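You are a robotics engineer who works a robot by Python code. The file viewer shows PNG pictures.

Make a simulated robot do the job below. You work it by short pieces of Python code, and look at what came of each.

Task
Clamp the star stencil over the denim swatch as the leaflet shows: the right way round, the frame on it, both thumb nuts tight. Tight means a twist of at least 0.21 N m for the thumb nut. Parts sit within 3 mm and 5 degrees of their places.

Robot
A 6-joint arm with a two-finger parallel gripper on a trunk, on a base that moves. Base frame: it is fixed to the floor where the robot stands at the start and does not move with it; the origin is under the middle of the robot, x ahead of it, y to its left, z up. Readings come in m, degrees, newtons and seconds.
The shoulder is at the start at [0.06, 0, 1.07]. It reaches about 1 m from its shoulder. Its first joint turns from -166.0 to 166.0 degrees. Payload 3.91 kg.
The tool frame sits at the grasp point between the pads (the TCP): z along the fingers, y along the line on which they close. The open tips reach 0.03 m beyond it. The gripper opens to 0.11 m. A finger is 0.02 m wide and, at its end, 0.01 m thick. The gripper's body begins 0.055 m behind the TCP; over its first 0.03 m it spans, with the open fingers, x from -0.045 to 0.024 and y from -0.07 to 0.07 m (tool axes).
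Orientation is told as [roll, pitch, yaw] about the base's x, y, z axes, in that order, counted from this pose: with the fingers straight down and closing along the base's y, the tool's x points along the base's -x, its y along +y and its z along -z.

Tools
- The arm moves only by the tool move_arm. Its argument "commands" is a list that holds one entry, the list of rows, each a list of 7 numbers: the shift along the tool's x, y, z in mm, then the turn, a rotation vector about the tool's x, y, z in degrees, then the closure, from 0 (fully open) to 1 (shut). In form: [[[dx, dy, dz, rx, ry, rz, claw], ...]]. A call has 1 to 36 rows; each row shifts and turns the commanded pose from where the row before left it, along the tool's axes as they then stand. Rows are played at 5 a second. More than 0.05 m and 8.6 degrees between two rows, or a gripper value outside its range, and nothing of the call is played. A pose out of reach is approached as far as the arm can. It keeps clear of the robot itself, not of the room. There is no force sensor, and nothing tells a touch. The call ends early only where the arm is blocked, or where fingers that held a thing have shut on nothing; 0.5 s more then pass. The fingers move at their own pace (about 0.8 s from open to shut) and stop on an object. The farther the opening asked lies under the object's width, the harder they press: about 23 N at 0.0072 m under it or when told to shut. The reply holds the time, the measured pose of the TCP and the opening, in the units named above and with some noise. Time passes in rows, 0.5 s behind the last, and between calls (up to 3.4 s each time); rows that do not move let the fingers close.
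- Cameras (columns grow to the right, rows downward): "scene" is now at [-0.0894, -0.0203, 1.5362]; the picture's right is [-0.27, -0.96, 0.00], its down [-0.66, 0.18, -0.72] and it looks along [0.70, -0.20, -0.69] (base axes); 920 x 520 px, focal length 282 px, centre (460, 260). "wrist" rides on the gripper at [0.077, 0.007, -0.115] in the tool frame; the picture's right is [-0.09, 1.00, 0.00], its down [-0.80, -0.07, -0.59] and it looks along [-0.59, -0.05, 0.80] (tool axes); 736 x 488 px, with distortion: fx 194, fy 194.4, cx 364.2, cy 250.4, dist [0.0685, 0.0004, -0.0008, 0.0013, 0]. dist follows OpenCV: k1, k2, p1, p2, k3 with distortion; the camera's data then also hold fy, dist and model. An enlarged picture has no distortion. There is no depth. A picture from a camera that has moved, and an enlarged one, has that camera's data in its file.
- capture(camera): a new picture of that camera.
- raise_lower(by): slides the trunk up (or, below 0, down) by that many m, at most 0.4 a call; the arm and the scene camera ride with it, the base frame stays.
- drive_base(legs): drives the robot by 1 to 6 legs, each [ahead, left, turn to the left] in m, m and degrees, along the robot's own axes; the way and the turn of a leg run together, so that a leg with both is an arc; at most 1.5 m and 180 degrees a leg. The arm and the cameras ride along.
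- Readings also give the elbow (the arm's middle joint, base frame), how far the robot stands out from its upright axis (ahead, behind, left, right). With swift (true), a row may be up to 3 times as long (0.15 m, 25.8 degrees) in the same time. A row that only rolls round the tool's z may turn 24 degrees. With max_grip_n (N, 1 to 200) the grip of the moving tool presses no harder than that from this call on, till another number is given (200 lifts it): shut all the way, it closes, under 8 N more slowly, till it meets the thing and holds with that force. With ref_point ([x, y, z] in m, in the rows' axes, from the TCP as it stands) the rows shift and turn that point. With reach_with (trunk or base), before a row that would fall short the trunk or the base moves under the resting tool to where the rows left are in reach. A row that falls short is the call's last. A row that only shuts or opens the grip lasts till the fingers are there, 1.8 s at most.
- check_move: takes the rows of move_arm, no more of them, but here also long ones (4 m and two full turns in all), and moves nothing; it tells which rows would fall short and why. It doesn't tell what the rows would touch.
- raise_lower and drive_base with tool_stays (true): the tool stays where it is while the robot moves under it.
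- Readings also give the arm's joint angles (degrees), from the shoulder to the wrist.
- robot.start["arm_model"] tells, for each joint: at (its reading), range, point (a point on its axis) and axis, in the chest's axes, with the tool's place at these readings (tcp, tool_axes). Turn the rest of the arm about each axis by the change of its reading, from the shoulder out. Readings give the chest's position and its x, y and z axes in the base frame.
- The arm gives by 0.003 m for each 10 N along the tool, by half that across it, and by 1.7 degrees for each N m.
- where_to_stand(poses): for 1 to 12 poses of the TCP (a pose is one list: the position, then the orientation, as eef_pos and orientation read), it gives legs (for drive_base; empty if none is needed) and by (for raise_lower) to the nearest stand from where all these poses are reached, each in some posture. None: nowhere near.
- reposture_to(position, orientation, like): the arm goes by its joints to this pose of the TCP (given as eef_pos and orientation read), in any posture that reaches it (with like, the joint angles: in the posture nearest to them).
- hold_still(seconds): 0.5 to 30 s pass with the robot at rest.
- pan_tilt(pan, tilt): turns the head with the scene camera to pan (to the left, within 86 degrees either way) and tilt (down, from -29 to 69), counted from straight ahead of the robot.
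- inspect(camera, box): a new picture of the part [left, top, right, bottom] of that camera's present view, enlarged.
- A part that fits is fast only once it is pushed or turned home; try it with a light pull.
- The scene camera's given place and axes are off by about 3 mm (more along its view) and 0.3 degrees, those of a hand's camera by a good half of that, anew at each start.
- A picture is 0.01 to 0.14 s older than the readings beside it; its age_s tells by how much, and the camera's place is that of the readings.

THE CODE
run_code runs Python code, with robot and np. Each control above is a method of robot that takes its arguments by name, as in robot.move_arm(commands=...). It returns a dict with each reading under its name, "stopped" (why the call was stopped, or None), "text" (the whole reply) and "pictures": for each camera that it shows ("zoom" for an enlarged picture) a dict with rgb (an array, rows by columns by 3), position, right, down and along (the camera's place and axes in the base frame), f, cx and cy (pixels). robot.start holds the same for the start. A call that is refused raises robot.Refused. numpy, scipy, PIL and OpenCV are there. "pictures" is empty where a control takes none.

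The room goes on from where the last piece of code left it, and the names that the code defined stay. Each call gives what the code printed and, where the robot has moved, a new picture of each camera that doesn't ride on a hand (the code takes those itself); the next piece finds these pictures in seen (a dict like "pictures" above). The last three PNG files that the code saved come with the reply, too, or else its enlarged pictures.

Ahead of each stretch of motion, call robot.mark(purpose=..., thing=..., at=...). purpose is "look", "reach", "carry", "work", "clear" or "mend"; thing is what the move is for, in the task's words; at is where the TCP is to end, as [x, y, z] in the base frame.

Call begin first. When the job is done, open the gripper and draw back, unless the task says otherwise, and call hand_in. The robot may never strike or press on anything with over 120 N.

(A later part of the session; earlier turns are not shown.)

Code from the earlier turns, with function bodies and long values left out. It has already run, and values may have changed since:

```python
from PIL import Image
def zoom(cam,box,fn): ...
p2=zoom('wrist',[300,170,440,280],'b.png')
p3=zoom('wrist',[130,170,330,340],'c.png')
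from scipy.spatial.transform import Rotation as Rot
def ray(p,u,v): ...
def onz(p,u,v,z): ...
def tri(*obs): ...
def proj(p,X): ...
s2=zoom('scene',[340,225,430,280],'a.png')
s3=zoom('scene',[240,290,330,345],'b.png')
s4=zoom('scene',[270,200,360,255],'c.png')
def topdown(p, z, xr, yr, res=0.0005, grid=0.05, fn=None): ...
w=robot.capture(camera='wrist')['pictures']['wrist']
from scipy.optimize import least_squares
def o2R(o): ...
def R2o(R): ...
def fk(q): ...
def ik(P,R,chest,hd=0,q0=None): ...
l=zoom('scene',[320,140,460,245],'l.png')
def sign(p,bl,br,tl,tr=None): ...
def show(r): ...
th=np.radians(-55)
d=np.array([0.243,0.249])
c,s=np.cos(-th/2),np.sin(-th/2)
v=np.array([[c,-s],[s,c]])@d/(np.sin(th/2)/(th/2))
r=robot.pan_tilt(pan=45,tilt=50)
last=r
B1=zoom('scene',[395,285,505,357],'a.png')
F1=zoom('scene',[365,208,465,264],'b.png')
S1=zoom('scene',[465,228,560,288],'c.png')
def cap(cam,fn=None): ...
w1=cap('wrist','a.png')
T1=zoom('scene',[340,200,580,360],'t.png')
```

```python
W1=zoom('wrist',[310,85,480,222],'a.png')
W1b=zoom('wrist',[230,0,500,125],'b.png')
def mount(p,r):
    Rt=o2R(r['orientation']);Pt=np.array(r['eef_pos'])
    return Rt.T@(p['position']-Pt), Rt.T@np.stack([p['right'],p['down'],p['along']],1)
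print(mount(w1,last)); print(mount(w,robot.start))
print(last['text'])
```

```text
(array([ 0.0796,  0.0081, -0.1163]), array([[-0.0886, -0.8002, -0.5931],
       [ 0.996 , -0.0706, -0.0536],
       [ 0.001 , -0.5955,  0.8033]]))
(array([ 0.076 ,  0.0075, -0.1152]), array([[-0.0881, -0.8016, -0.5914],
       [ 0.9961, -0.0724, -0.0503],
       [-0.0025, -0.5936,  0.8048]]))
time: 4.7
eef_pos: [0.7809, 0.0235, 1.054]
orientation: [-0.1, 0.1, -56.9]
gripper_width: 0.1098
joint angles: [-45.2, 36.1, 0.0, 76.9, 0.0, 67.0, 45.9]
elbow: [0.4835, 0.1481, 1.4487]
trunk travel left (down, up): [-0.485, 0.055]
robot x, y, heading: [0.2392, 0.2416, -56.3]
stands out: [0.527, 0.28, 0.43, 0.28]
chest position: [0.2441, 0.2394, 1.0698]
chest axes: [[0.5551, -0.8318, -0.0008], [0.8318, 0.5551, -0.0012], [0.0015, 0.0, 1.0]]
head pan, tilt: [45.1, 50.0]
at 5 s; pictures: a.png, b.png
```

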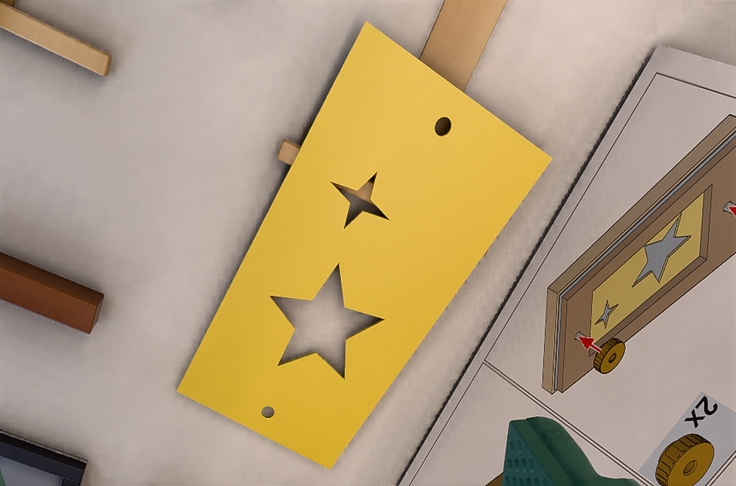

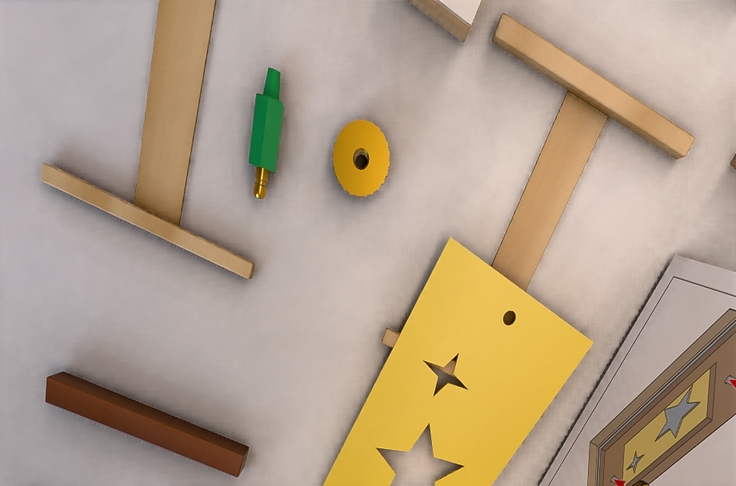

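```python
OBS=[]
def add(p,cam,view,**kw):
    q={k:v for k,v in p.items() if k!='rgb'}
    for n,uv in kw.items(): OBS.append((q,cam,view,n,np.array(uv,float)))
add(s2,'s','s0',sLF=(251,130),sRF=(678,90),sRN=(706,231),sLN=(255,280),hL=(287,200),hR=(660,161),n1=(247,380))
add(S1,'s','s1',sLF=(277,123),sRF=(693,90),sRN=(783,265),sLN=(342,307),hL=(341.5,209.5),hR=(705.5,177),n1=(369.5,428.5),lBL=(137,133))
add(W1,'w','w1',sLF=(552,158),sRF=(331,469),sRN=(177,391),sLN=(366,21),hL=(443,126),hR=(267.5,412),lBL=(660,45))
add(W1b,'w','w1',n1=(361,158))
add(p2,'w','w0',n1=(43,441),bRN=(156,157),bLN=(582,72),bLF=(591,306),bRF=(231,366),tR=(227.5,287),tL=(555.5,229))
add(B1,'s','s1',bRN=(701,328),bLN=(207,471),bLF=(146,191),bRF=(600,71),tR=(606,180.5),tL=(217,286))
add(s3,'s','s0',bLN=(258,335)); add(l,'s','s0',lBL=(260,498),n2=(848,453))
add(p3,'w','w0',n2=(149,381))
add(s4,'s','s0',fRF=(443,208)); add(F1,'s','s1',fRF=(561,79))
def corr(p,d):
    q=dict(p);M=np.stack([p['right'],p['down'],p['along']],1)
    q['position']=p['position']+M@d[:3]
    M=M@Rot.from_rotvec(d[3:6]).as_matrix()
    q['right'],q['down'],q['along']=M.T
    return q
def ba(vs=(0.0003,np.radians(0.03)),verbose=True):
    names=sorted({o[3] for o in OBS}); views=sorted({o[2] for o in OBS})
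    names=[n for n in names if len({o[2] for o in OBS if o[3]==n})>1]
    ob=[o for o in OBS if o[3] in names]
    X0=[tri(*[(o[0],*o[4]) for o in ob if o[3]==n])[0] for n in names]
    x0=np.r_[np.zeros(12+6*len(views)),np.ravel(X0)]
    sg=np.r_[.003,.003,.005,[np.radians(.3)]*3,.0017,.0017,.003,[np.radians(.17)]*3,np.tile([vs[0]]*3+[vs[1]]*3,len(views))]
    def f(x,det=False):
        X=x[len(sg):].reshape(-1,3);res=[];cache={}
        for p,cam,view,n,uv in ob:
            if id(p) not in cache:
                i=views.index(view)
                cache[id(p)]=corr(p,(x[:6] if cam=='s' else x[6:12])+x[12+6*i:18+6*i])
            s=max(1,p['f']/(1700 if cam=='s' else 1000))*0.8
            res.append((proj(cache[id(p)],X[names.index(n)])[0]-uv)/s)
        if det: return res
        return np.r_[np.ravel(res),x[:len(sg)]/sg]
    s=least_squares(f,x0,x_scale=1e-3,loss='soft_l1',f_scale=2)
    C=np.linalg.inv(s.jac.T@s.jac);sd=np.sqrt(np.diag(C))
    global DS,DW,PT,DV
    DS=s.x[:6];DW=s.x[6:12];PT=dict(zip(names,s.x[len(sg):].reshape(-1,3)));DV={v:s.x[12+6*i:18+6*i] for i,v in enumerate(views)}
    if verbose:
        print('scene',DS[:3]*1e3,np.degrees(DS[3:]),'wrist',DW[:3]*1e3,np.degrees(DW[3:]),'sd',sd[6:9]*1e3,np.degrees(sd[9:12]))
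        for n,d in zip(names,sd[len(sg):].reshape(-1,3)): print(n,PT[n],(d*1e3).round(1))
        res=f(s.x,True);print('rms',np.sqrt(np.mean(np.square(res))),[(o[2],o[3],r.round(1)) for o,r in zip(ob,res) if np.abs(r).max()>2])
        print({v:(d*np.r_[1e3,1e3,1e3,57.3,57.3,57.3]).round(2).tolist() for v,d in DV.items()})
ba()
D=lambda a,b:np.linalg.norm(PT[a]-PT[b])
print(D('hL','hR'),D('tL','tR'),D('sLF','sLN'),D('sRF','sRN'),D('sLF','sRF'),D('sLN','sRN'),D('bLN','bRN'),D('bLN','bLF'))
```

```text
scene [-4.042   1.6633 -2.6417] [-0.3005  0.2312 -0.0354] wrist [0.1595 0.0969 0.2553] [ 0.0312 -0.0089 -0.0141] sd [1.1114 1.3753 2.0518] [0.1333 0.1173 0.1025]
bLF [0.6606 0.4406 0.7887] [2.6 1.4 4.5]
bLN [0.5354 0.4273 0.7926] [1.2 1.2 2.6]
bRF [0.6791 0.2467 0.7916] [4.1 1.6 6.4]
bRN [0.5558 0.2337 0.7924] [3.1 1.9 7.3]
fRF [1.0717 0.3334 0.7834] [2.8 1.5 3.4]
hL [0.8273 0.1092 0.794 ] [1.2 1.1 2.6]
hR [ 0.8249 -0.0467  0.7825] [1.2 1.1 2.6]
lBL [0.8934 0.1767 0.7837] [1.4 1.2 2.8]
n1 [0.7216 0.1291 0.7933] [1.  1.  2.4]
n2 [ 0.8107 -0.3102  0.7932] [1.8 1.5 2.8]
sLF [0.8772 0.1221 0.7951] [1.3 1.2 2.7]
sLN [0.7777 0.1236 0.7958] [1.1 1.  2.5]
sRF [ 0.8757 -0.0616  0.7795] [1.3 1.2 2.7]
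sRN [ 0.7749 -0.0595  0.7819] [1.1 1.  2.5]
tL [0.6005 0.415  0.8114] [2.4 1.3 4.7]
tR [0.6114 0.2601 0.8203] [5.2 2.  9.1]
rms 0.4698731193850113 [('s1', 'bLN', array([0.2, 2.2]))]
{'s0': [-0.02, 0.02, 0.06, -0.01, 0.0, -0.0], 's1': [-0.01, -0.0, -0.07, 0.01, 0.0, 0.0], 'w0': [-0.02, -0.01, -0.04, 0.0, -0.0, -0.0], 'w1': [0.02, 0.01, 0.04, -0.0, 0.0, 0.0]}
0.1562671920961778 0.15551504584610792 0.09951654181511838 0.10078996087440253 0.18440293506750002 0.18371176400403183 0.19467959056952558 0.12598523262177813
at 5 s; pictures: none, as the robot has not moved
```

```python
from scipy.spatial.transform import Slerp
MOUNTS=[mount(w1,last),mount(w,robot.start)]
def getmount():
    t=np.mean([m[0] for m in MOUNTS],0); n=len(MOUNTS)
    t0=np.array([0.077,0.007,-0.115]); t=(t*n/1.0**2+t0/0.29**2)/(n/1.0**2+1/0.29**2)
    return t,Rot.from_matrix([m[1] for m in MOUNTS]).mean().as_matrix()
def toolpose(p):
    t,M=getmount(); Rm=Rot.from_matrix(np.stack([p['right'],p['down'],p['along']],1)@M.T).as_matrix()
    return p['position']-Rm@t,Rm
CP,CR=toolpose(w1); CL=0.0
print(CP,R2o(CR))
def rows_from(poses):
    P,R=CP.copy(),CR.copy();rows=[]
    for p,r,c in poses:
        rows.append([*(R.T@(p-P)*1e3),*Rot.from_matrix(R.T@r).as_rotvec(degrees=True),c]);P,R=p,r
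    return [[float(x) for x in r] for r in rows]
def plan(wps,v=0.04,wv=7.5,smooth=2):
    # wps: (P,R,claw); one flowing path with eased ends
    Ps=[CP]+[np.array(a[0],float) for a in wps];Rs=[CR]+[a[1] for a in wps];Cs=[CL]+[a[2] for a in wps]
    T=[0]
    for i in range(len(wps)):
        T.append(T[-1]+max(np.linalg.norm(Ps[i+1]-Ps[i])/v,np.degrees(Rot.from_matrix(Rs[i].T@Rs[i+1]).magnitude())/wv,1e-3))
    n=int(np.ceil(T[-1]))
    wts=np.ones(n) if n<2 else np.r_[0.5,np.ones(n-1),0.5]
    ts=np.minimum(np.cumsum(wts)/wts.sum()*T[-1],T[-1])
    sl=Slerp(T,Rot.from_matrix(Rs));Ps=np.array(Ps)
    pp=np.stack([np.interp(ts,T,Ps[:,k]) for k in range(3)],1)
    if len(wps)>1:
        a=np.vstack([CP,pp])
        for _ in range(smooth): a[1:-1]=0.25*a[:-2]+0.5*a[1:-1]+0.25*a[2:]
        pp=a[1:]
    return [(pp[i],sl(t).as_matrix(),float(np.interp(t,T,Cs))) for i,t in enumerate(ts)]
LOG=[]
def play(poses,quiet=False,**kw):
    global CP,CR,CL,last,wp
    for i in range(0,len(poses),36):
        ch=poses[i:i+36]
        r=robot.move_arm(commands=[rows_from(ch)],**kw); last=r
        CP,CR,CL=np.array(ch[-1][0]),ch[-1][1],ch[-1][2]
        if r['stopped']: print('STOPPED',r['text']); break
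    wp=r['pictures'].get('wrist') or cap('wrist')
    MOUNTS.append(mount(wp,r)); P,R=toolpose(wp)
    LOG.append((CP.copy(),CR.copy(),{k:v for k,v in wp.items() if k!='rgb'},{k:v for k,v in r.items() if k not in('pictures','text')}))
    if not quiet: show(r)
    print('cmd',CP,R2o(CR).round(2),'cam-derived',P,R2o(R).round(2),'w',r['gripper_width'])
    return r
def frame_from(x,z):
    z=np.array(z,float)/np.linalg.norm(z);x=np.array(x,float);x=x-z*(x@z);x/=np.linalg.norm(x)
    return np.stack([x,np.cross(z,x),z],1)
ex=(PT['sLF']+PT['sLN']-PT['sRF']-PT['sRN']);ex/=np.linalg.norm(ex)
ey=np.cross([0,0,-1.],ex);ey/=np.linalg.norm(ey)
RS=frame_from(ex,np.cross(ex,ey)); SC=np.mean([PT[k] for k in('sLF','sLN','sRF','sRN','hL','hR')],0)
print(SC,R2o(RS))
G=SC-RS[:,2]*0.0245
pre=G-RS[:,2]*0.045
robot.mark(purpose='reach',thing='star stencil',at=G.tolist())
r=play(plan([(pre,RS,0)],v=0.035))
print(list(r['pictures']))
Image.fromarray(wp['rgb']).save('a.png')
W2=zoom('wrist',[230,40,500,270],'b.png')
S2=zoom('scene',[465,200,585,288],'c.png')
```

```text
[0.7802 0.0258 1.0553] [ -0.2056   0.0378 -56.9149]
[0.8263 0.0312 0.7881] [  0.       4.5974 -90.6717]
{'stopped': None, 'time': 7.1, 'eef_pos': [0.8243, 0.0244, 0.8563], 'orientation': [0.3, 4.8, -90.6], 'gripper_width': 0.1098, 'joint angles': [-44.3, 57.9, 0.0, 73.2, 6.3, 49.7, 74.6], 'robot x, y, heading': [0.2391, 0.2416, -56.3], 'chest position': [0.2447, 0.2386, 1.0689]}
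cmd [0.8262 0.0256 0.8574] [  0.     4.6  -90.67] cam-derived [0.8244 0.0254 0.8564] [  0.17   4.8  -90.61] w 0.1098
[]
at 7 s; pictures: scene, a.png, b.png, c.png
```

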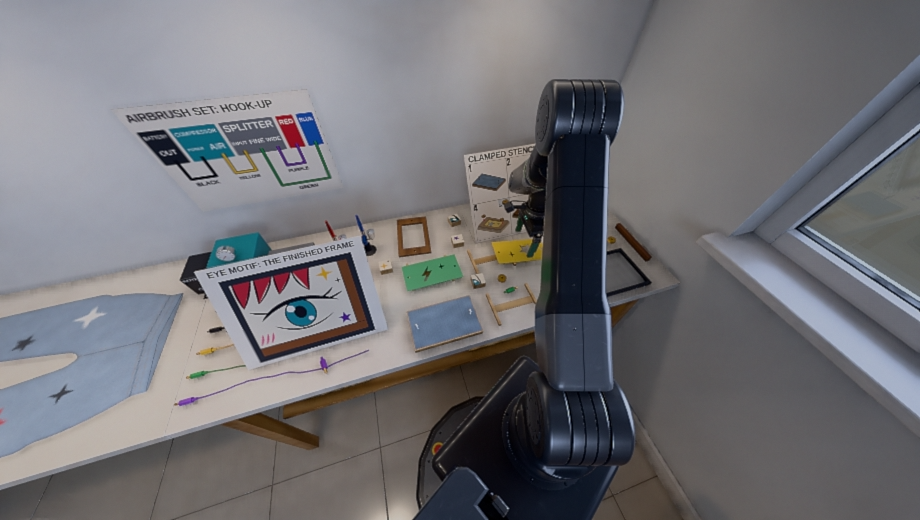

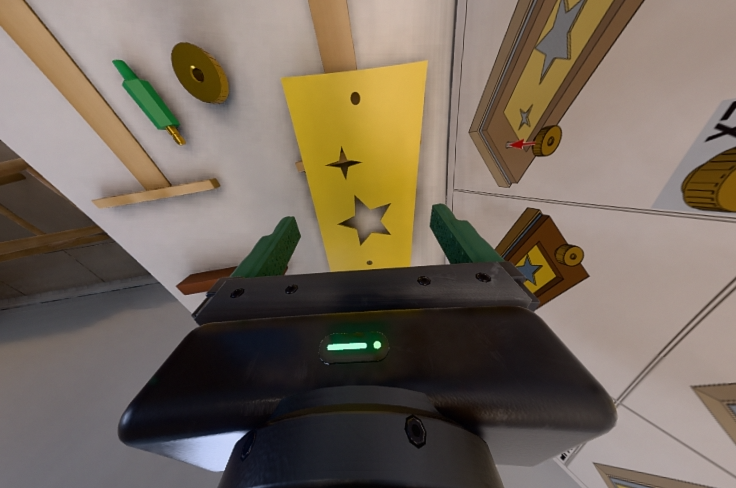

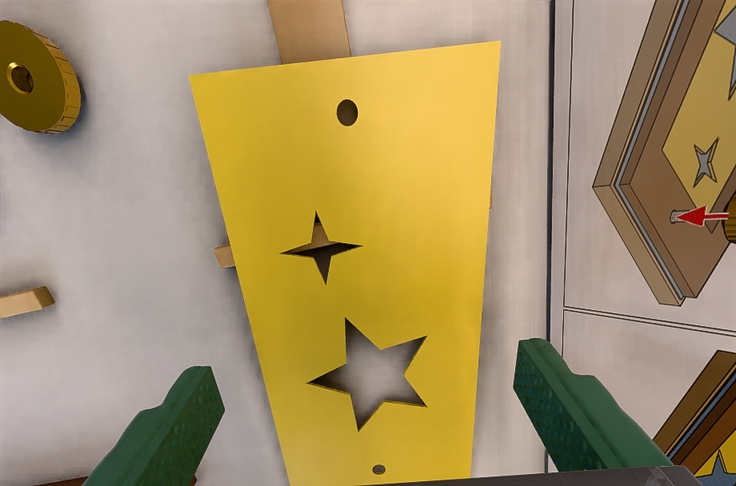

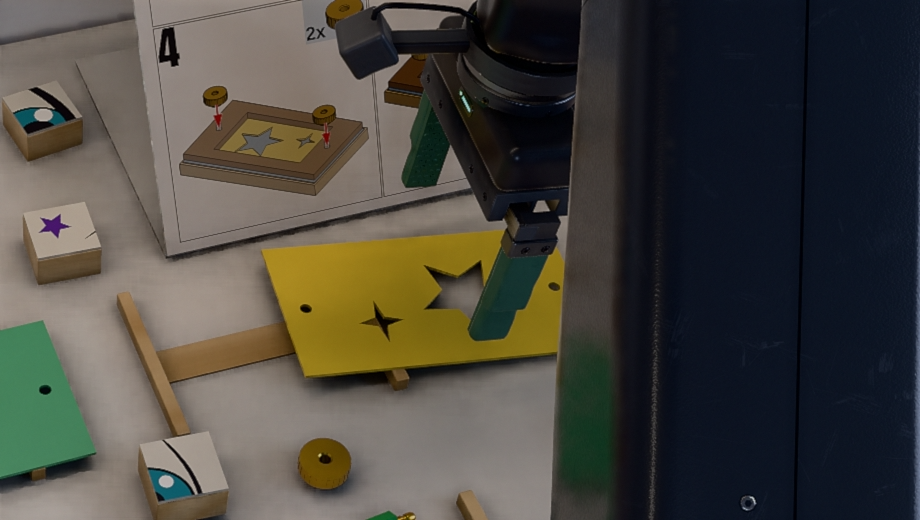

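```python
add(W2,'w','w2',sLN=(189,75),sLF=(501,40),hL=(347,112.5),hR=(378.5,469.5),n1=(20,78))
ba()
def intool(p):
    P,R=toolpose(p);q=corr(p,DW)
    for k in('right','down','along'): q[k]=R.T@q[k]
    q['position']=R.T@(q['position']-P);return q
def onax(p,u,v,ax,val):
    o,d=ray(p,u,v);return o+d*(val-o[ax])/d[ax]
q=intool(W2)
for uv,y in [((210,366),-.055),((224,409),-.055),((520,341),.055),((513,386),.055)]:
    print(onax(q,*uv,1,y),onax(q,*uv,2,0.03))
P,R=toolpose(W2)
for k in('sLF','sLN','sRF','sRN','hL','hR'): print(k,R.T@(PT[k]-P))
print(D('hL','hR'),D('sLF','sLN'))
Z=zoom('wrist',[265,185,465,275],'a.png')
Z2=zoom('scene',[490,232,545,270],'b.png')
```

```text
scene [-4.407   2.3993 -3.3442] [-0.2569  0.1867 -0.0759] wrist [ 1.2184  0.1238 -0.5668] [ 0.0774 -0.0099 -0.0846] sd [0.8996 1.2732 1.9842] [0.1201 0.1138 0.0848]
bLF [0.6602 0.4418 0.7888] [2.5 1.1 4.5]
bLN [0.5348 0.4283 0.7929] [1.  0.9 2.6]
bRF [0.679  0.2477 0.7916] [4.  1.4 6.4]
bRN [0.5549 0.235  0.7939] [3.  1.7 7.1]
fRF [1.0715 0.335  0.7839] [2.6 1.2 3.2]
hL [0.8273 0.1104 0.7944] [0.8 0.8 2.4]
hR [ 0.825  -0.0454  0.7828] [0.8 0.8 2.4]
lBL [0.8934 0.1781 0.784 ] [1.1 0.9 2.6]
n1 [0.7215 0.1302 0.7936] [0.7 0.7 2.3]
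n2 [ 0.8108 -0.309   0.7939] [1.6 1.3 2.7]
sLF [0.8773 0.1236 0.7954] [0.9 0.8 2.5]
sLN [0.7777 0.1249 0.796 ] [0.8 0.7 2.3]
sRF [ 0.8759 -0.0603  0.7798] [1.  0.9 2.6]
sRN [ 0.7751 -0.0584  0.7822] [0.8 0.8 2.4]
tL [0.5999 0.4161 0.8119] [2.3 1.1 4.7]
tR [0.6109 0.2612 0.8209] [5.1 1.8 9.1]
rms 0.46978197021548457 [('s1', 'bLN', array([0.2, 2.5]))]
{'s0': [0.01, -0.01, 0.08, -0.0, 0.01, 0.0], 's1': [-0.04, 0.03, -0.09, 0.0, -0.01, -0.0], 'w0': [0.0, 0.06, -0.01, -0.0, -0.0, -0.0], 'w1': [-0.1, -0.15, -0.04, 0.01, -0.0, -0.01], 'w2': [0.13, 0.09, 0.04, -0.01, 0.0, 0.0]}
[ 0.0103 -0.055   0.029 ] [ 0.0098 -0.0554  0.03  ]
[-0.0081 -0.055   0.0288] [-0.0088 -0.0555  0.03  ]
[0.0119 0.055  0.0256] [0.0098 0.0565 0.03  ]
[-0.0065  0.055   0.027 ] [-0.0082  0.056   0.03  ]
sLF [0.0933 0.0517 0.0692]
sLN [ 0.0936 -0.0479  0.0683]
sRF [-0.0912  0.0522  0.0693]
sRN [-0.0902 -0.0486  0.0668]
hL [0.0796 0.0018 0.0689]
hR [-0.0767  0.0012  0.0675]
0.1562409733698722 0.09962545519278775
at 7 s; pictures: a.png, b.png
```

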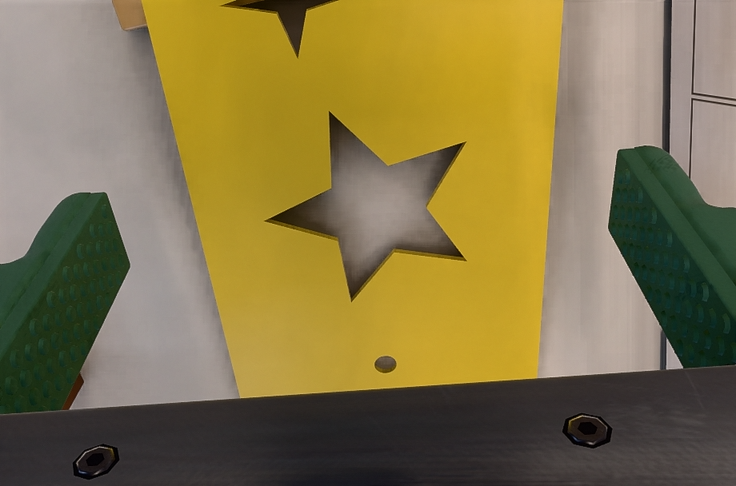

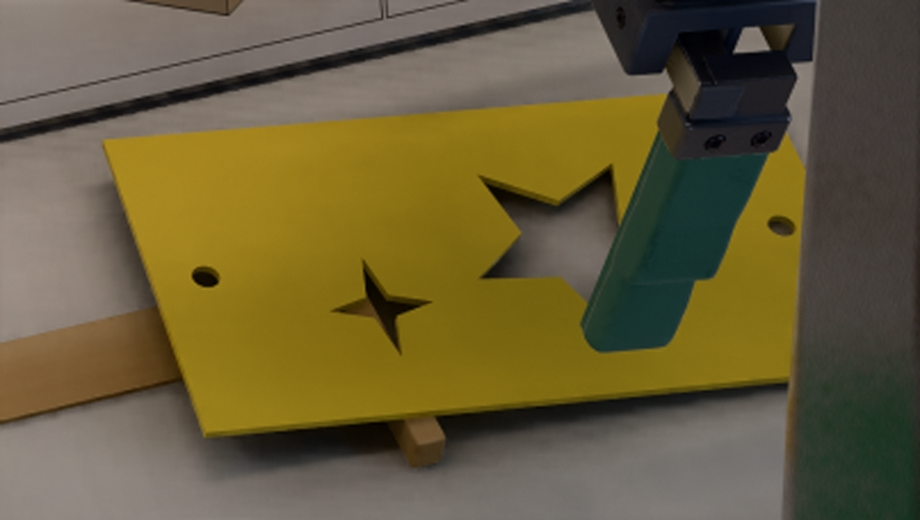

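```python
G=CP+CR@np.array([0.0007,0.0014,0.0455])
robot.mark(purpose='reach',thing='star stencil',at=G.tolist())
ps=plan([(G,CR,0)],v=0.02)
ps+=[(G,CR,0.0),(G,CR,0.25)]
r=play(ps,max_grip_n=14)
W3=zoom('wrist',[230,40,500,275],'a.png')
Z2=zoom('scene',[490,232,545,275],'b.png')
```

```text
{'stopped': None, 'time': 9.6, 'eef_pos': [0.8259, 0.0294, 0.8178], 'orientation': [-1.7, 4.4, -90.7], 'gripper_width': 0.0845, 'joint angles': [-45.2, 62.6, 0.0, 71.3, 5.3, 48.6, 75.9], 'robot x, y, heading': [0.2391, 0.2416, -56.3], 'chest position': [0.2429, 0.2388, 1.0711]}
cmd [0.8277 0.03   0.8121] [  0.     4.6  -90.67] cam-derived [0.8276 0.0306 0.818 ] [ -1.69   4.36 -90.64] w 0.0845
at 10 s; pictures: scene, a.png, b.png
```

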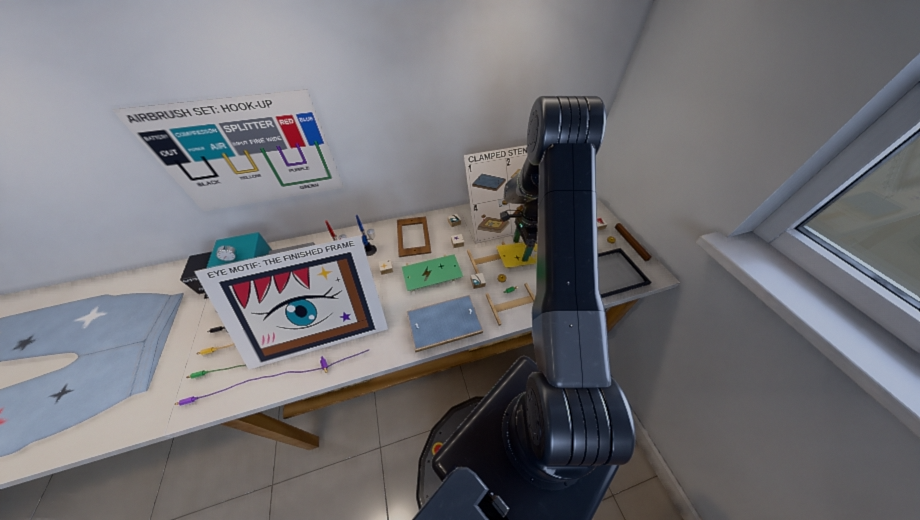

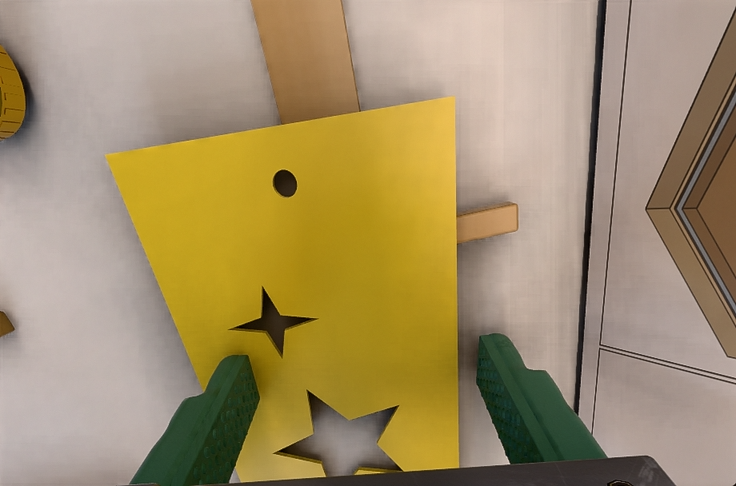

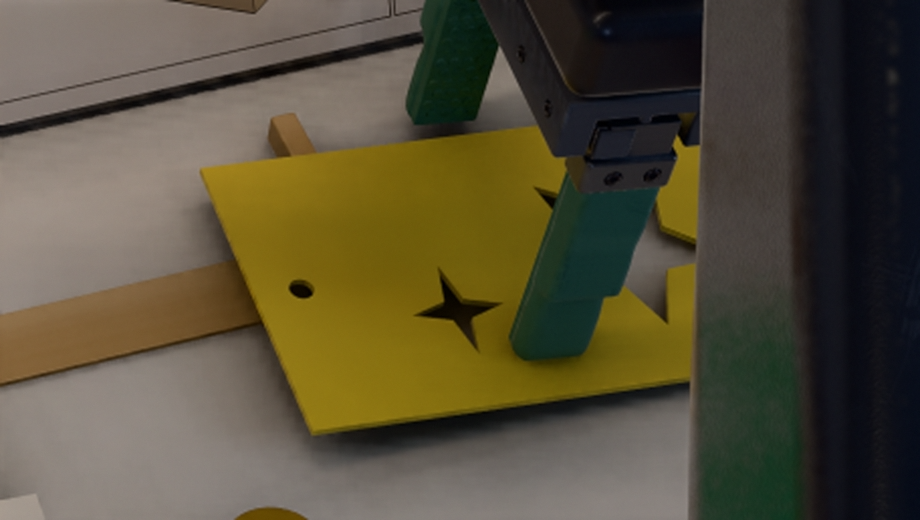

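```python
print(last['text'])
print(rows_from(ps))
q=corr(W3,DW); qs=corr(Z2,DS)
for n,a,b in [('sLF',(455,96),(201,168)),('sLN',(106,154),(313,431)),('hL',(285,183),(301,289)),('bar',(517,202),(269,119))]:
    print(n,tri((q,*a),(qs,*b)),PT.get(n))
print('bar near end before',onz(corr(S1,DS),493,313,0.789),onz(corr(W2,DW),215,249,0.789))
print('plank before',onz(corr(W2,DW),280,60,0.781),onz(corr(W2,DW),350,50,0.781),'now',onz(q,280,120,0.781),onz(q,358,108,0.781))
print(W3['age_s'],wp['age_s'])
cap('wrist','a.png')
Z=zoom('wrist',[265,185,465,275],'b.png')
S3=zoom('scene',[465,200,585,288],'c.png')
```

```text
time: 9.6
eef_pos: [0.8259, 0.0294, 0.8178]
orientation: [-1.7, 4.4, -90.7]
gripper_width: 0.0845
joint angles: [-45.2, 62.6, 0.0, 71.3, 5.3, 48.6, 75.9]
elbow: [0.63, 0.1194, 1.3121]
joints allow a turn about the tool's z of: [90.0, -240.0]
trunk travel left (down, up): [-0.485, 0.055]
robot x, y, heading: [0.2391, 0.2416, -56.3]
stands out: [0.568, 0.28, 0.473, 0.28]
chest position: [0.2429, 0.2388, 1.0711]
chest axes: [[0.5551, -0.8318, -0.0001], [0.8318, 0.5551, -0.0006], [0.0005, 0.0003, 1.0]]
head pan, tilt: [45.1, 50.0]
[[-0.5833333333333346, -1.1666666666666505, -37.916666666666714, 3.962523291160523e-16, -3.975693351829394e-16, 1.609674603589196e-17, 0.0], [0.23333333333333459, 0.466666666666638, 15.166666666666709, 0.0, 0.0, 0.0, 0.0], [0.23333333333332765, 0.4666666666666381, 15.166666666666709, 0.0, 0.0, 0.0, 0.0], [0.11666666666667239, 0.2333333333333745, 7.583333333333298, 0.0, 0.0, 0.0, 0.0], [0.0, 0.0, 0.0, -3.962523291160523e-16, 3.975693351829394e-16, -1.609674603589196e-17, 0.0], [0.0, 0.0, 0.0, 0.0, 0.0, 0.0, 0.25]]
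sLF (array([0.8594, 0.1115, 0.7926]), [0.0007474717177073395, 0.0007474717177073101]) [0.8773 0.1236 0.7954]
sLN (array([0.7588, 0.1082, 0.7926]), [0.0005556417509258311, 0.0005556417509256878]) [0.7777 0.1249 0.796 ]
hL (array([0.8096, 0.096 , 0.7915]), [0.0005708817391892857, 0.0005708817391893096]) [0.8273 0.1104 0.7944]
bar (array([0.8797, 0.0839, 0.7866]), [0.0006801689936448507, 0.0006801689936447966]) None
bar near end before [0.7689 0.0658 0.789 ] [0.7691 0.0728 0.789 ]
plank before [0.8055 0.1285 0.781 ] [0.8297 0.1287 0.781 ] now [0.8093 0.1126 0.781 ] [0.833  0.1132 0.781 ]
0.049 0.049
at 10 s; pictures: a.png, b.png, c.png
```

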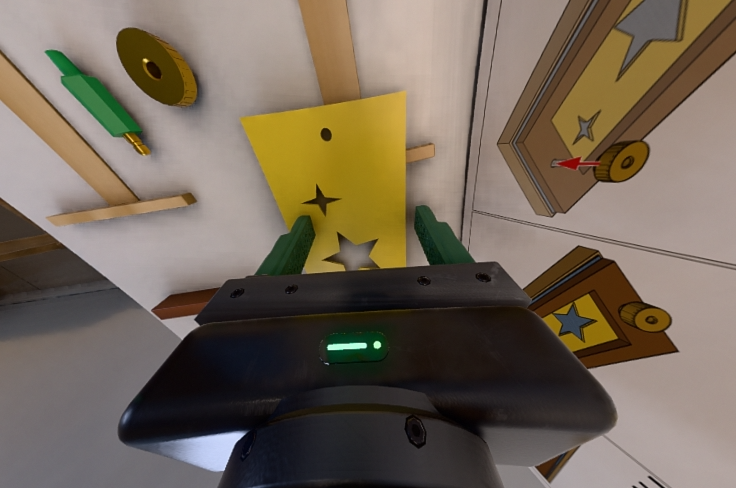

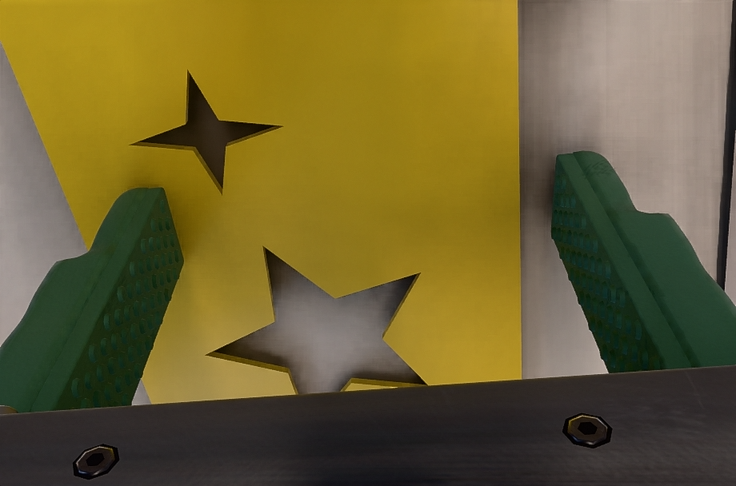

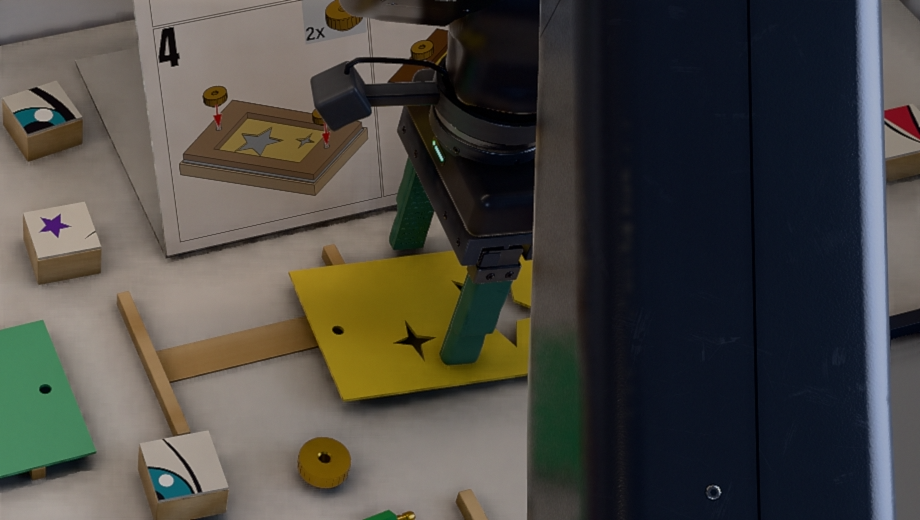

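```python
def pnp(obs,model,X0,R0_,extra=None):
    def f(x):
        R=R0_@Rot.from_rotvec(x[3:]).as_matrix()
        r=np.ravel([(proj(p,x[:3]+R@np.array(model[n]))[0]-np.array(uv))*wt for p,n,uv,wt in obs])
        return r if extra is None else np.r_[r,extra(x[:3],R)]
    s=least_squares(f,np.r_[X0,0,0,0],x_scale=1e-3)
    return s.x[:3],R0_@Rot.from_rotvec(s.x[3:]).as_matrix(),s.fun
SM=dict(sLF=(.092,.05,0),sLN=(.092,-.05,0),sRF=(-.092,.05,0),sRN=(-.092,-.05,0),hL=(.078,0,0),hR=(-.078,0,0))
q2=corr(W2,DW)
X,R,res=pnp([(q2,'sLN',(189,75),1),(q2,'sLF',(501,40),1),(q2,'hL',(347,112.5),1),(q2,'hR',(378.5,469.5),1)],SM,SC,RS)
print(X,R2o(R),res)
def inobj(p,X,R):
    q=dict(p)
    for k in('right','down','along'): q[k]=R.T@q[k]
    q['position']=R.T@(q['position']-X);return q
for n,uv in dict(a1=(316.5,210),a2=(363,245.5),a3=(327,286),a4=(279,253.5),b1=(345,316.5),b2=(427.5,335),b3=(428,407.5),b4=(358.5,432),b5=(306,383)).items():
    SM[n]=onax(inobj(q2,X,R),*uv,2,0)
q=corr(W3,DW)
X,R,res=pnp([(q,n,uv,1) for n,uv in dict(sLF=(455,96),sLN=(106,154),hL=(285,183),a1=(263,285.5),a2=(319,318.5),a3=(283,358),a4=(228,330),b1=(307,389),b2=(399,404.5),b5=(273,453)).items()]+[(qs,'sLF',(201,168),.2),(qs,'sLN',(313,431),.2)],SM,SC,RS)
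print(X,R2o(R),res)
RS2=o2R([0,R2o(R)[1],R2o(R)[2]]); SC2=X
G=SC2-RS2[:,2]*0.0245
pre=G-RS2[:,2]*0.022
robot.mark(purpose='mend',thing='star stencil',at=G.tolist())
up=CP-CR[:,2]*0.016
ps=[(CP-CR[:,2]*0.009,CR,0.25),(up,CR,0.25)]
sl=Slerp([0,1],Rot.from_matrix([CR,RS2]))
ps+=[(up+(pre-up)*t,sl(t).as_matrix(),c) for t,c in((.4,.1),(.8,0),(1,0))]
r=play(ps)
W4=zoom('wrist',[230,40,500,275],'a.png')
Z2=zoom('scene',[490,232,545,275],'b.png')
```

```text
[0.8259 0.0328 0.7884] [  0.2086   4.2292 -90.8176] [ 0.0169 -0.0615 -0.0049 -0.0085 -0.0351  0.0737  0.0368 -0.001 ]
[0.8127 0.0186 0.7873] [  0.2345   4.0201 -88.0548] [-0.4467 -0.0371  0.0806 -0.0008 -0.0265  0.6006  0.2285 -0.7317 -0.5697
 -0.1826  0.8216  1.5372  0.0478 -0.6086 -0.1543 -0.3543 -0.0226 -0.1883
 -0.2387  0.0875 -0.7316 -0.8386 -0.768  -0.8881]
{'stopped': None, 'time': 11.1, 'eef_pos': [0.813, 0.014, 0.8331], 'orientation': [0.0, 4.4, -88.2], 'gripper_width': 0.1102, 'joint angles': [-43.3, 59.6, 0.0, 74.6, 5.8, 46.9, 71.1], 'robot x, y, heading': [0.2392, 0.2416, -56.3], 'chest position': [0.2434, 0.239, 1.0709]}
cmd [0.8128 0.0153 0.8337] [  0.     4.02 -88.05] cam-derived [0.8127 0.0147 0.8332] [  0.07   4.36 -88.16] w 0.1102
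at 11 s; pictures: scene, a.png, b.png
```

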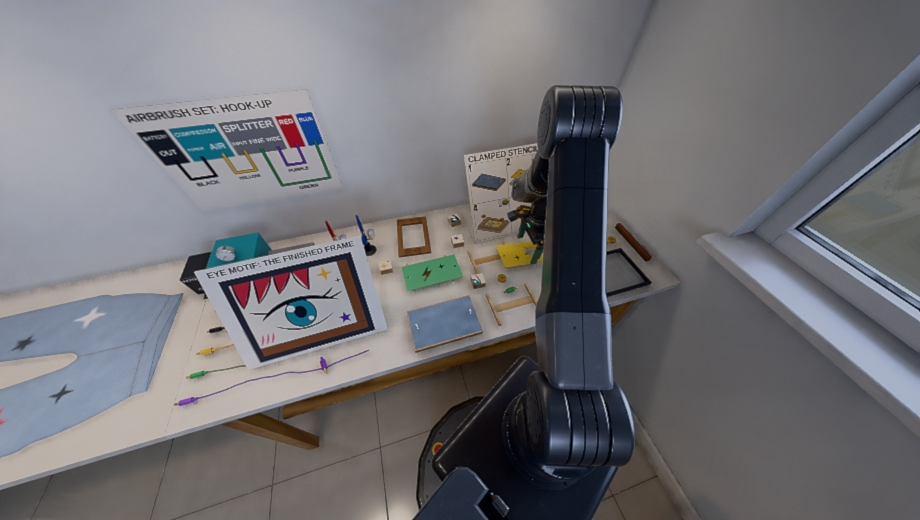

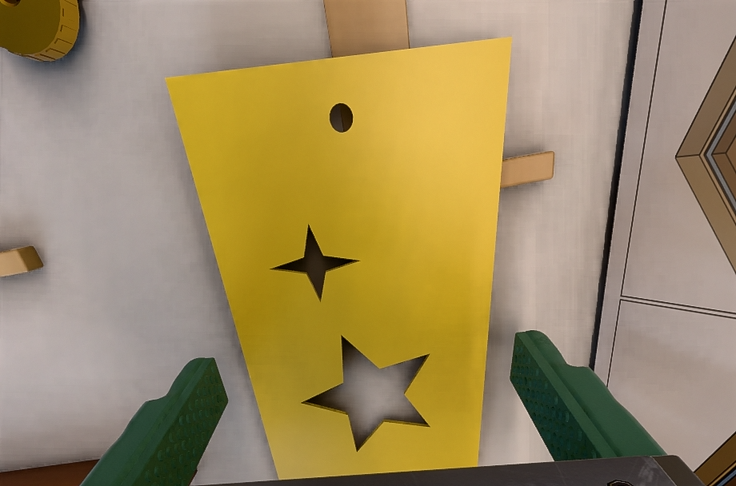

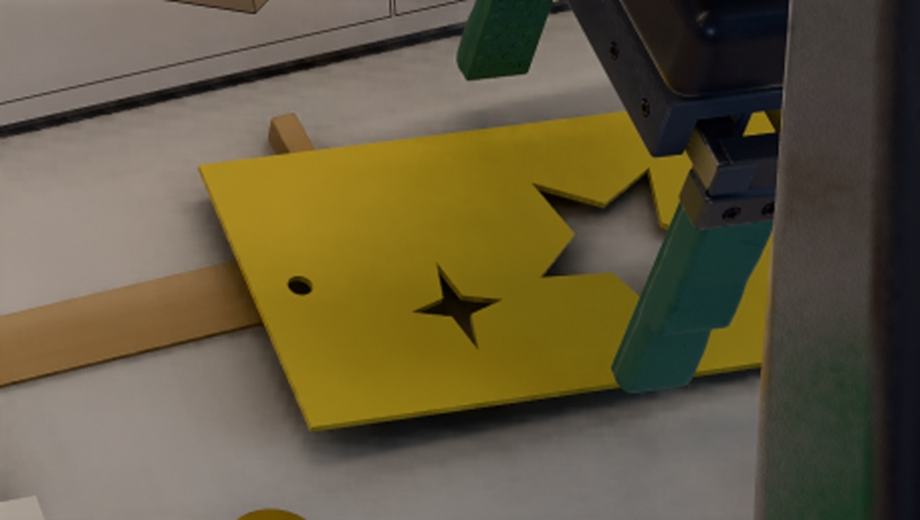

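```python
q=intool(W4)
X,R,res=pnp([(q,n,uv,1) for n,uv in dict(sLF=(512,37),sLN=(165,77),hL=(341,117.5),a1=(309,223),a2=(360,260.5),a3=(321.5,302),a4=(269.5,269),b1=(342,334),b2=(430,353),b3=(430.5,427),b4=(357.5,452),b5=(301,402.5)).items()],SM,np.array([0,0,.046]),np.eye(3))
print(X,Rot.from_matrix(R).as_rotvec(degrees=True),np.abs(res).max())
dz=X[2]-0.0228
G=CP+CR@np.array([0,X[1]-0.0004,dz]); print(dz,G)
assert abs(X[1])<0.004 and 0.018<dz<0.027
robot.mark(purpose='mend',thing='star stencil',at=G.tolist())
r=play(plan([(G,CR,0)],v=0.012))
W5=zoom('wrist',[230,40,500,275],'a.png')
Z2=zoom('scene',[490,232,545,275],'b.png')
```

```text
[-0.0002  0.0005  0.0462] [ 0.2494 -0.4105 -0.0944] 0.8842281546378672
0.023431668693678583 [0.8129 0.017  0.8104]
{'stopped': None, 'time': 12.2, 'eef_pos': [0.8123, 0.0149, 0.8099], 'orientation': [0.1, 4.4, -88.1], 'gripper_width': 0.1101, 'joint angles': [-43.3, 62.0, 0.0, 74.5, 6.0, 44.7, 71.0], 'robot x, y, heading': [0.2391, 0.2415, -56.3], 'chest position': [0.2433, 0.239, 1.0709]}
cmd [0.8129 0.017  0.8104] [  0.     4.02 -88.05] cam-derived [0.812  0.0159 0.8105] [  0.02   4.33 -88.1 ] w 0.1101
at 12 s; pictures: scene, a.png, b.png
```

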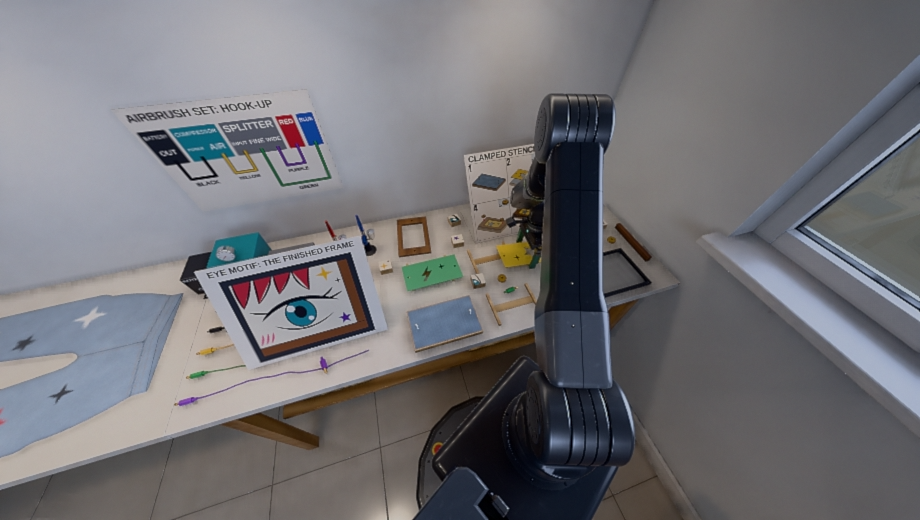

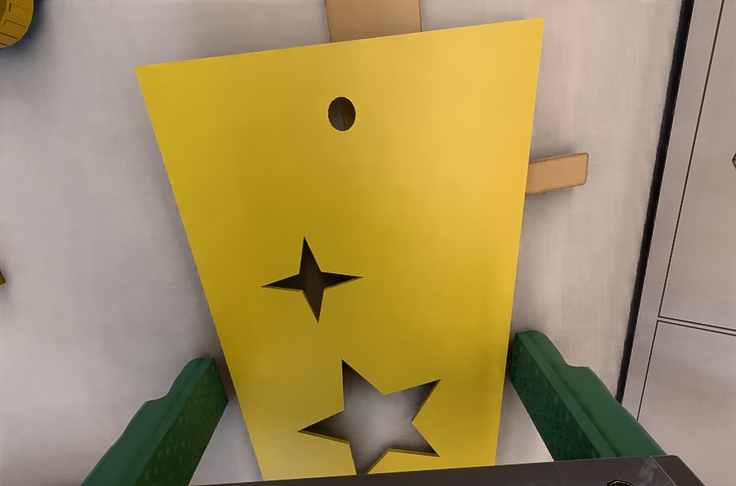

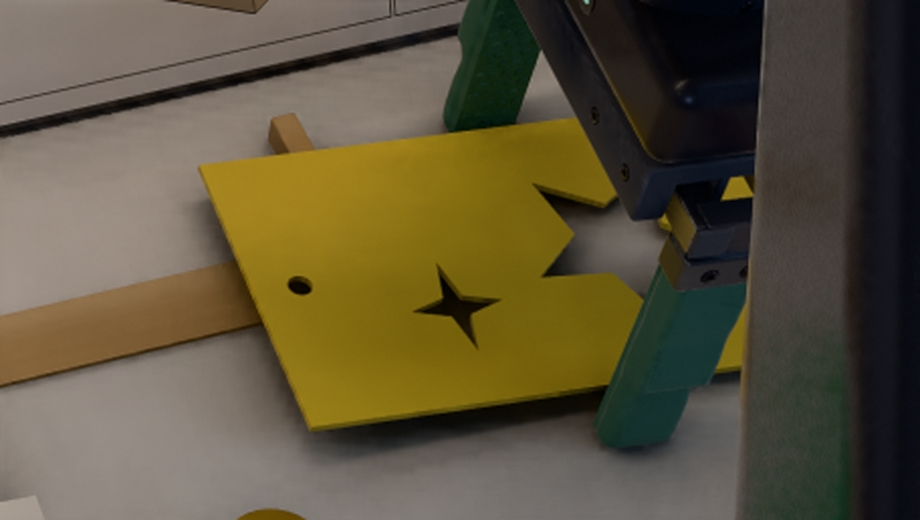

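```python
r=play([(CP,CR,0.2)],max_grip_n=14)
W5=zoom('wrist',[230,40,500,275],'a.png')
Z2=zoom('scene',[490,232,545,275],'b.png')
```

```text
{'stopped': None, 'time': 13.7, 'eef_pos': [0.8125, 0.0149, 0.8099], 'orientation': [0.0, 4.4, -88.0], 'gripper_width': 0.0993, 'joint angles': [-43.4, 62.0, 0.0, 74.5, 5.9, 44.7, 71.0], 'robot x, y, heading': [0.2392, 0.2416, -56.3], 'chest position': [0.2431, 0.2392, 1.0709]}
cmd [0.8129 0.017  0.8104] [  0.     4.02 -88.05] cam-derived [0.8122 0.0159 0.8106] [  0.04   4.28 -88.04] w 0.0993
at 14 s; pictures: scene, a.png, b.png
```

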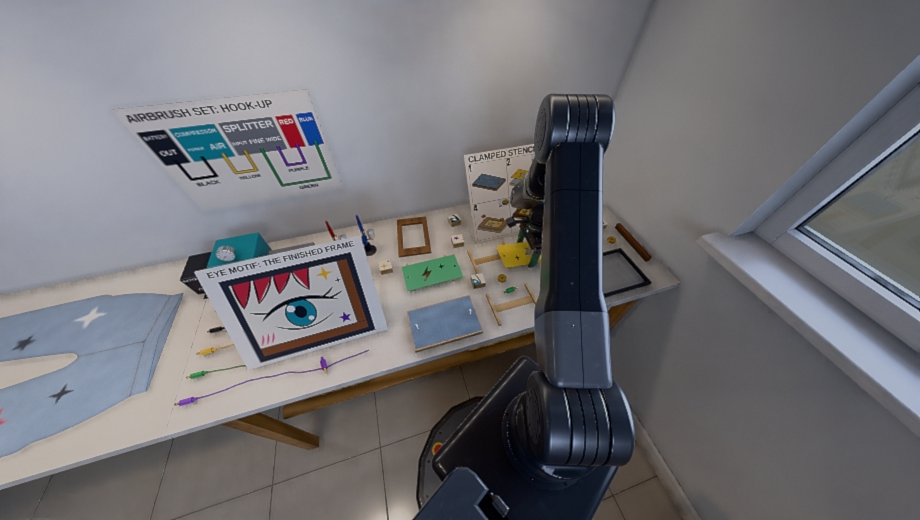

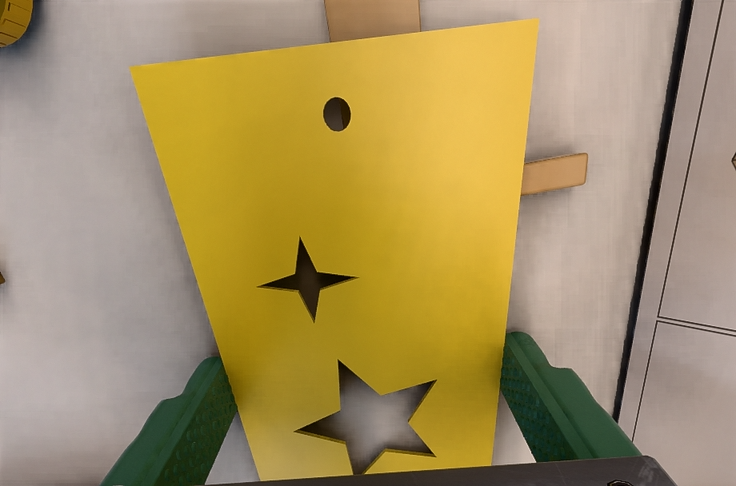

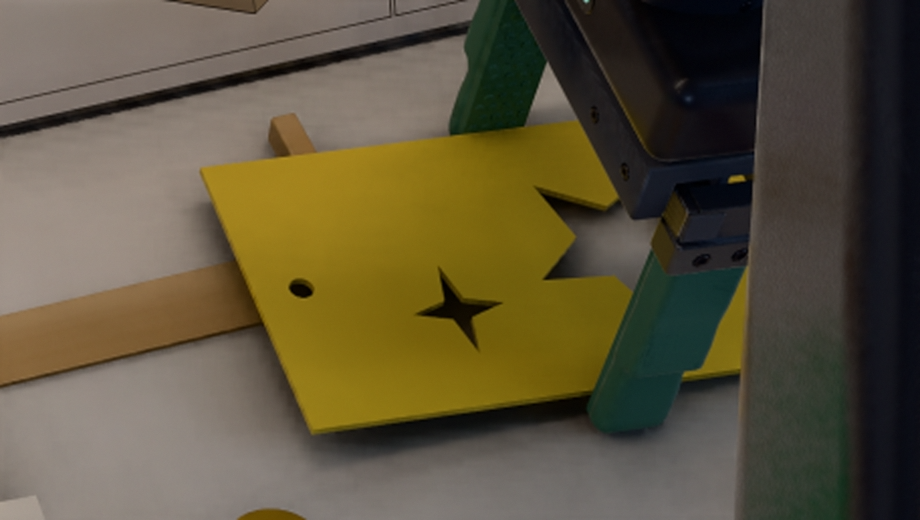

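```python
BL_=zoom('scene',[400,312,440,340],'b.png'); BR_=zoom('scene',[450,300,490,328],'c.png')
qb=corr(B1,DS)
for b,t in(((224,313),(217,286)),((605,208),(606,180.5))):
    Pb=onz(qb,*b,0.793);Pt=onax(qb,*t,0,Pb[0]);print(Pb,Pt)
    assert Pt[2]<0.82
BC=np.array([0.6075,0.338,0.793])
H=np.array([BC[0],BC[1],0.856])
robot.mark(purpose='carry',thing='star stencil',at=[BC[0],BC[1],0.825])
wps=[(CP+[0,0,0.05],CR,0.2),((0.775,0.07,0.895),o2R([0,0,-60]),0.2),((0.69,0.2,0.9),o2R([0,0,15]),0.2),((H[0]+.005,H[1]-.008,0.885),o2R([0,0,92]),0.2),(H,o2R([0,0,96]),0.2)]
ps=plan(wps,v=0.025,wv=8.2);print(len(ps))
r=play(ps)
W6=zoom('wrist',[230,40,500,275],'a.png')
B2=zoom('scene',[390,275,500,357],'d.png')
```

```text
[0.5977 0.4156 0.793 ] [0.5977 0.4157 0.8158]
[0.6138 0.2598 0.793 ] [0.6138 0.2601 0.8153]
27
{'stopped': None, 'time': 20.4, 'eef_pos': [0.605, 0.3364, 0.8557], 'orientation': [-0.1, -0.1, 95.9], 'gripper_width': 0.0993, 'joint angles': [-90.7, 44.1, 0.0, 113.8, 0.1, 21.8, -61.6], 'robot x, y, heading': [0.2391, 0.2416, -56.3], 'chest position': [0.2433, 0.2401, 1.0698]}
cmd [0.6075 0.338  0.856 ] [ 0.  0. 96.] cam-derived [0.6066 0.3385 0.8562] [-0.05 -0.1  95.85] w 0.0993
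at 20 s; pictures: scene, c.png, a.png, d.png
```

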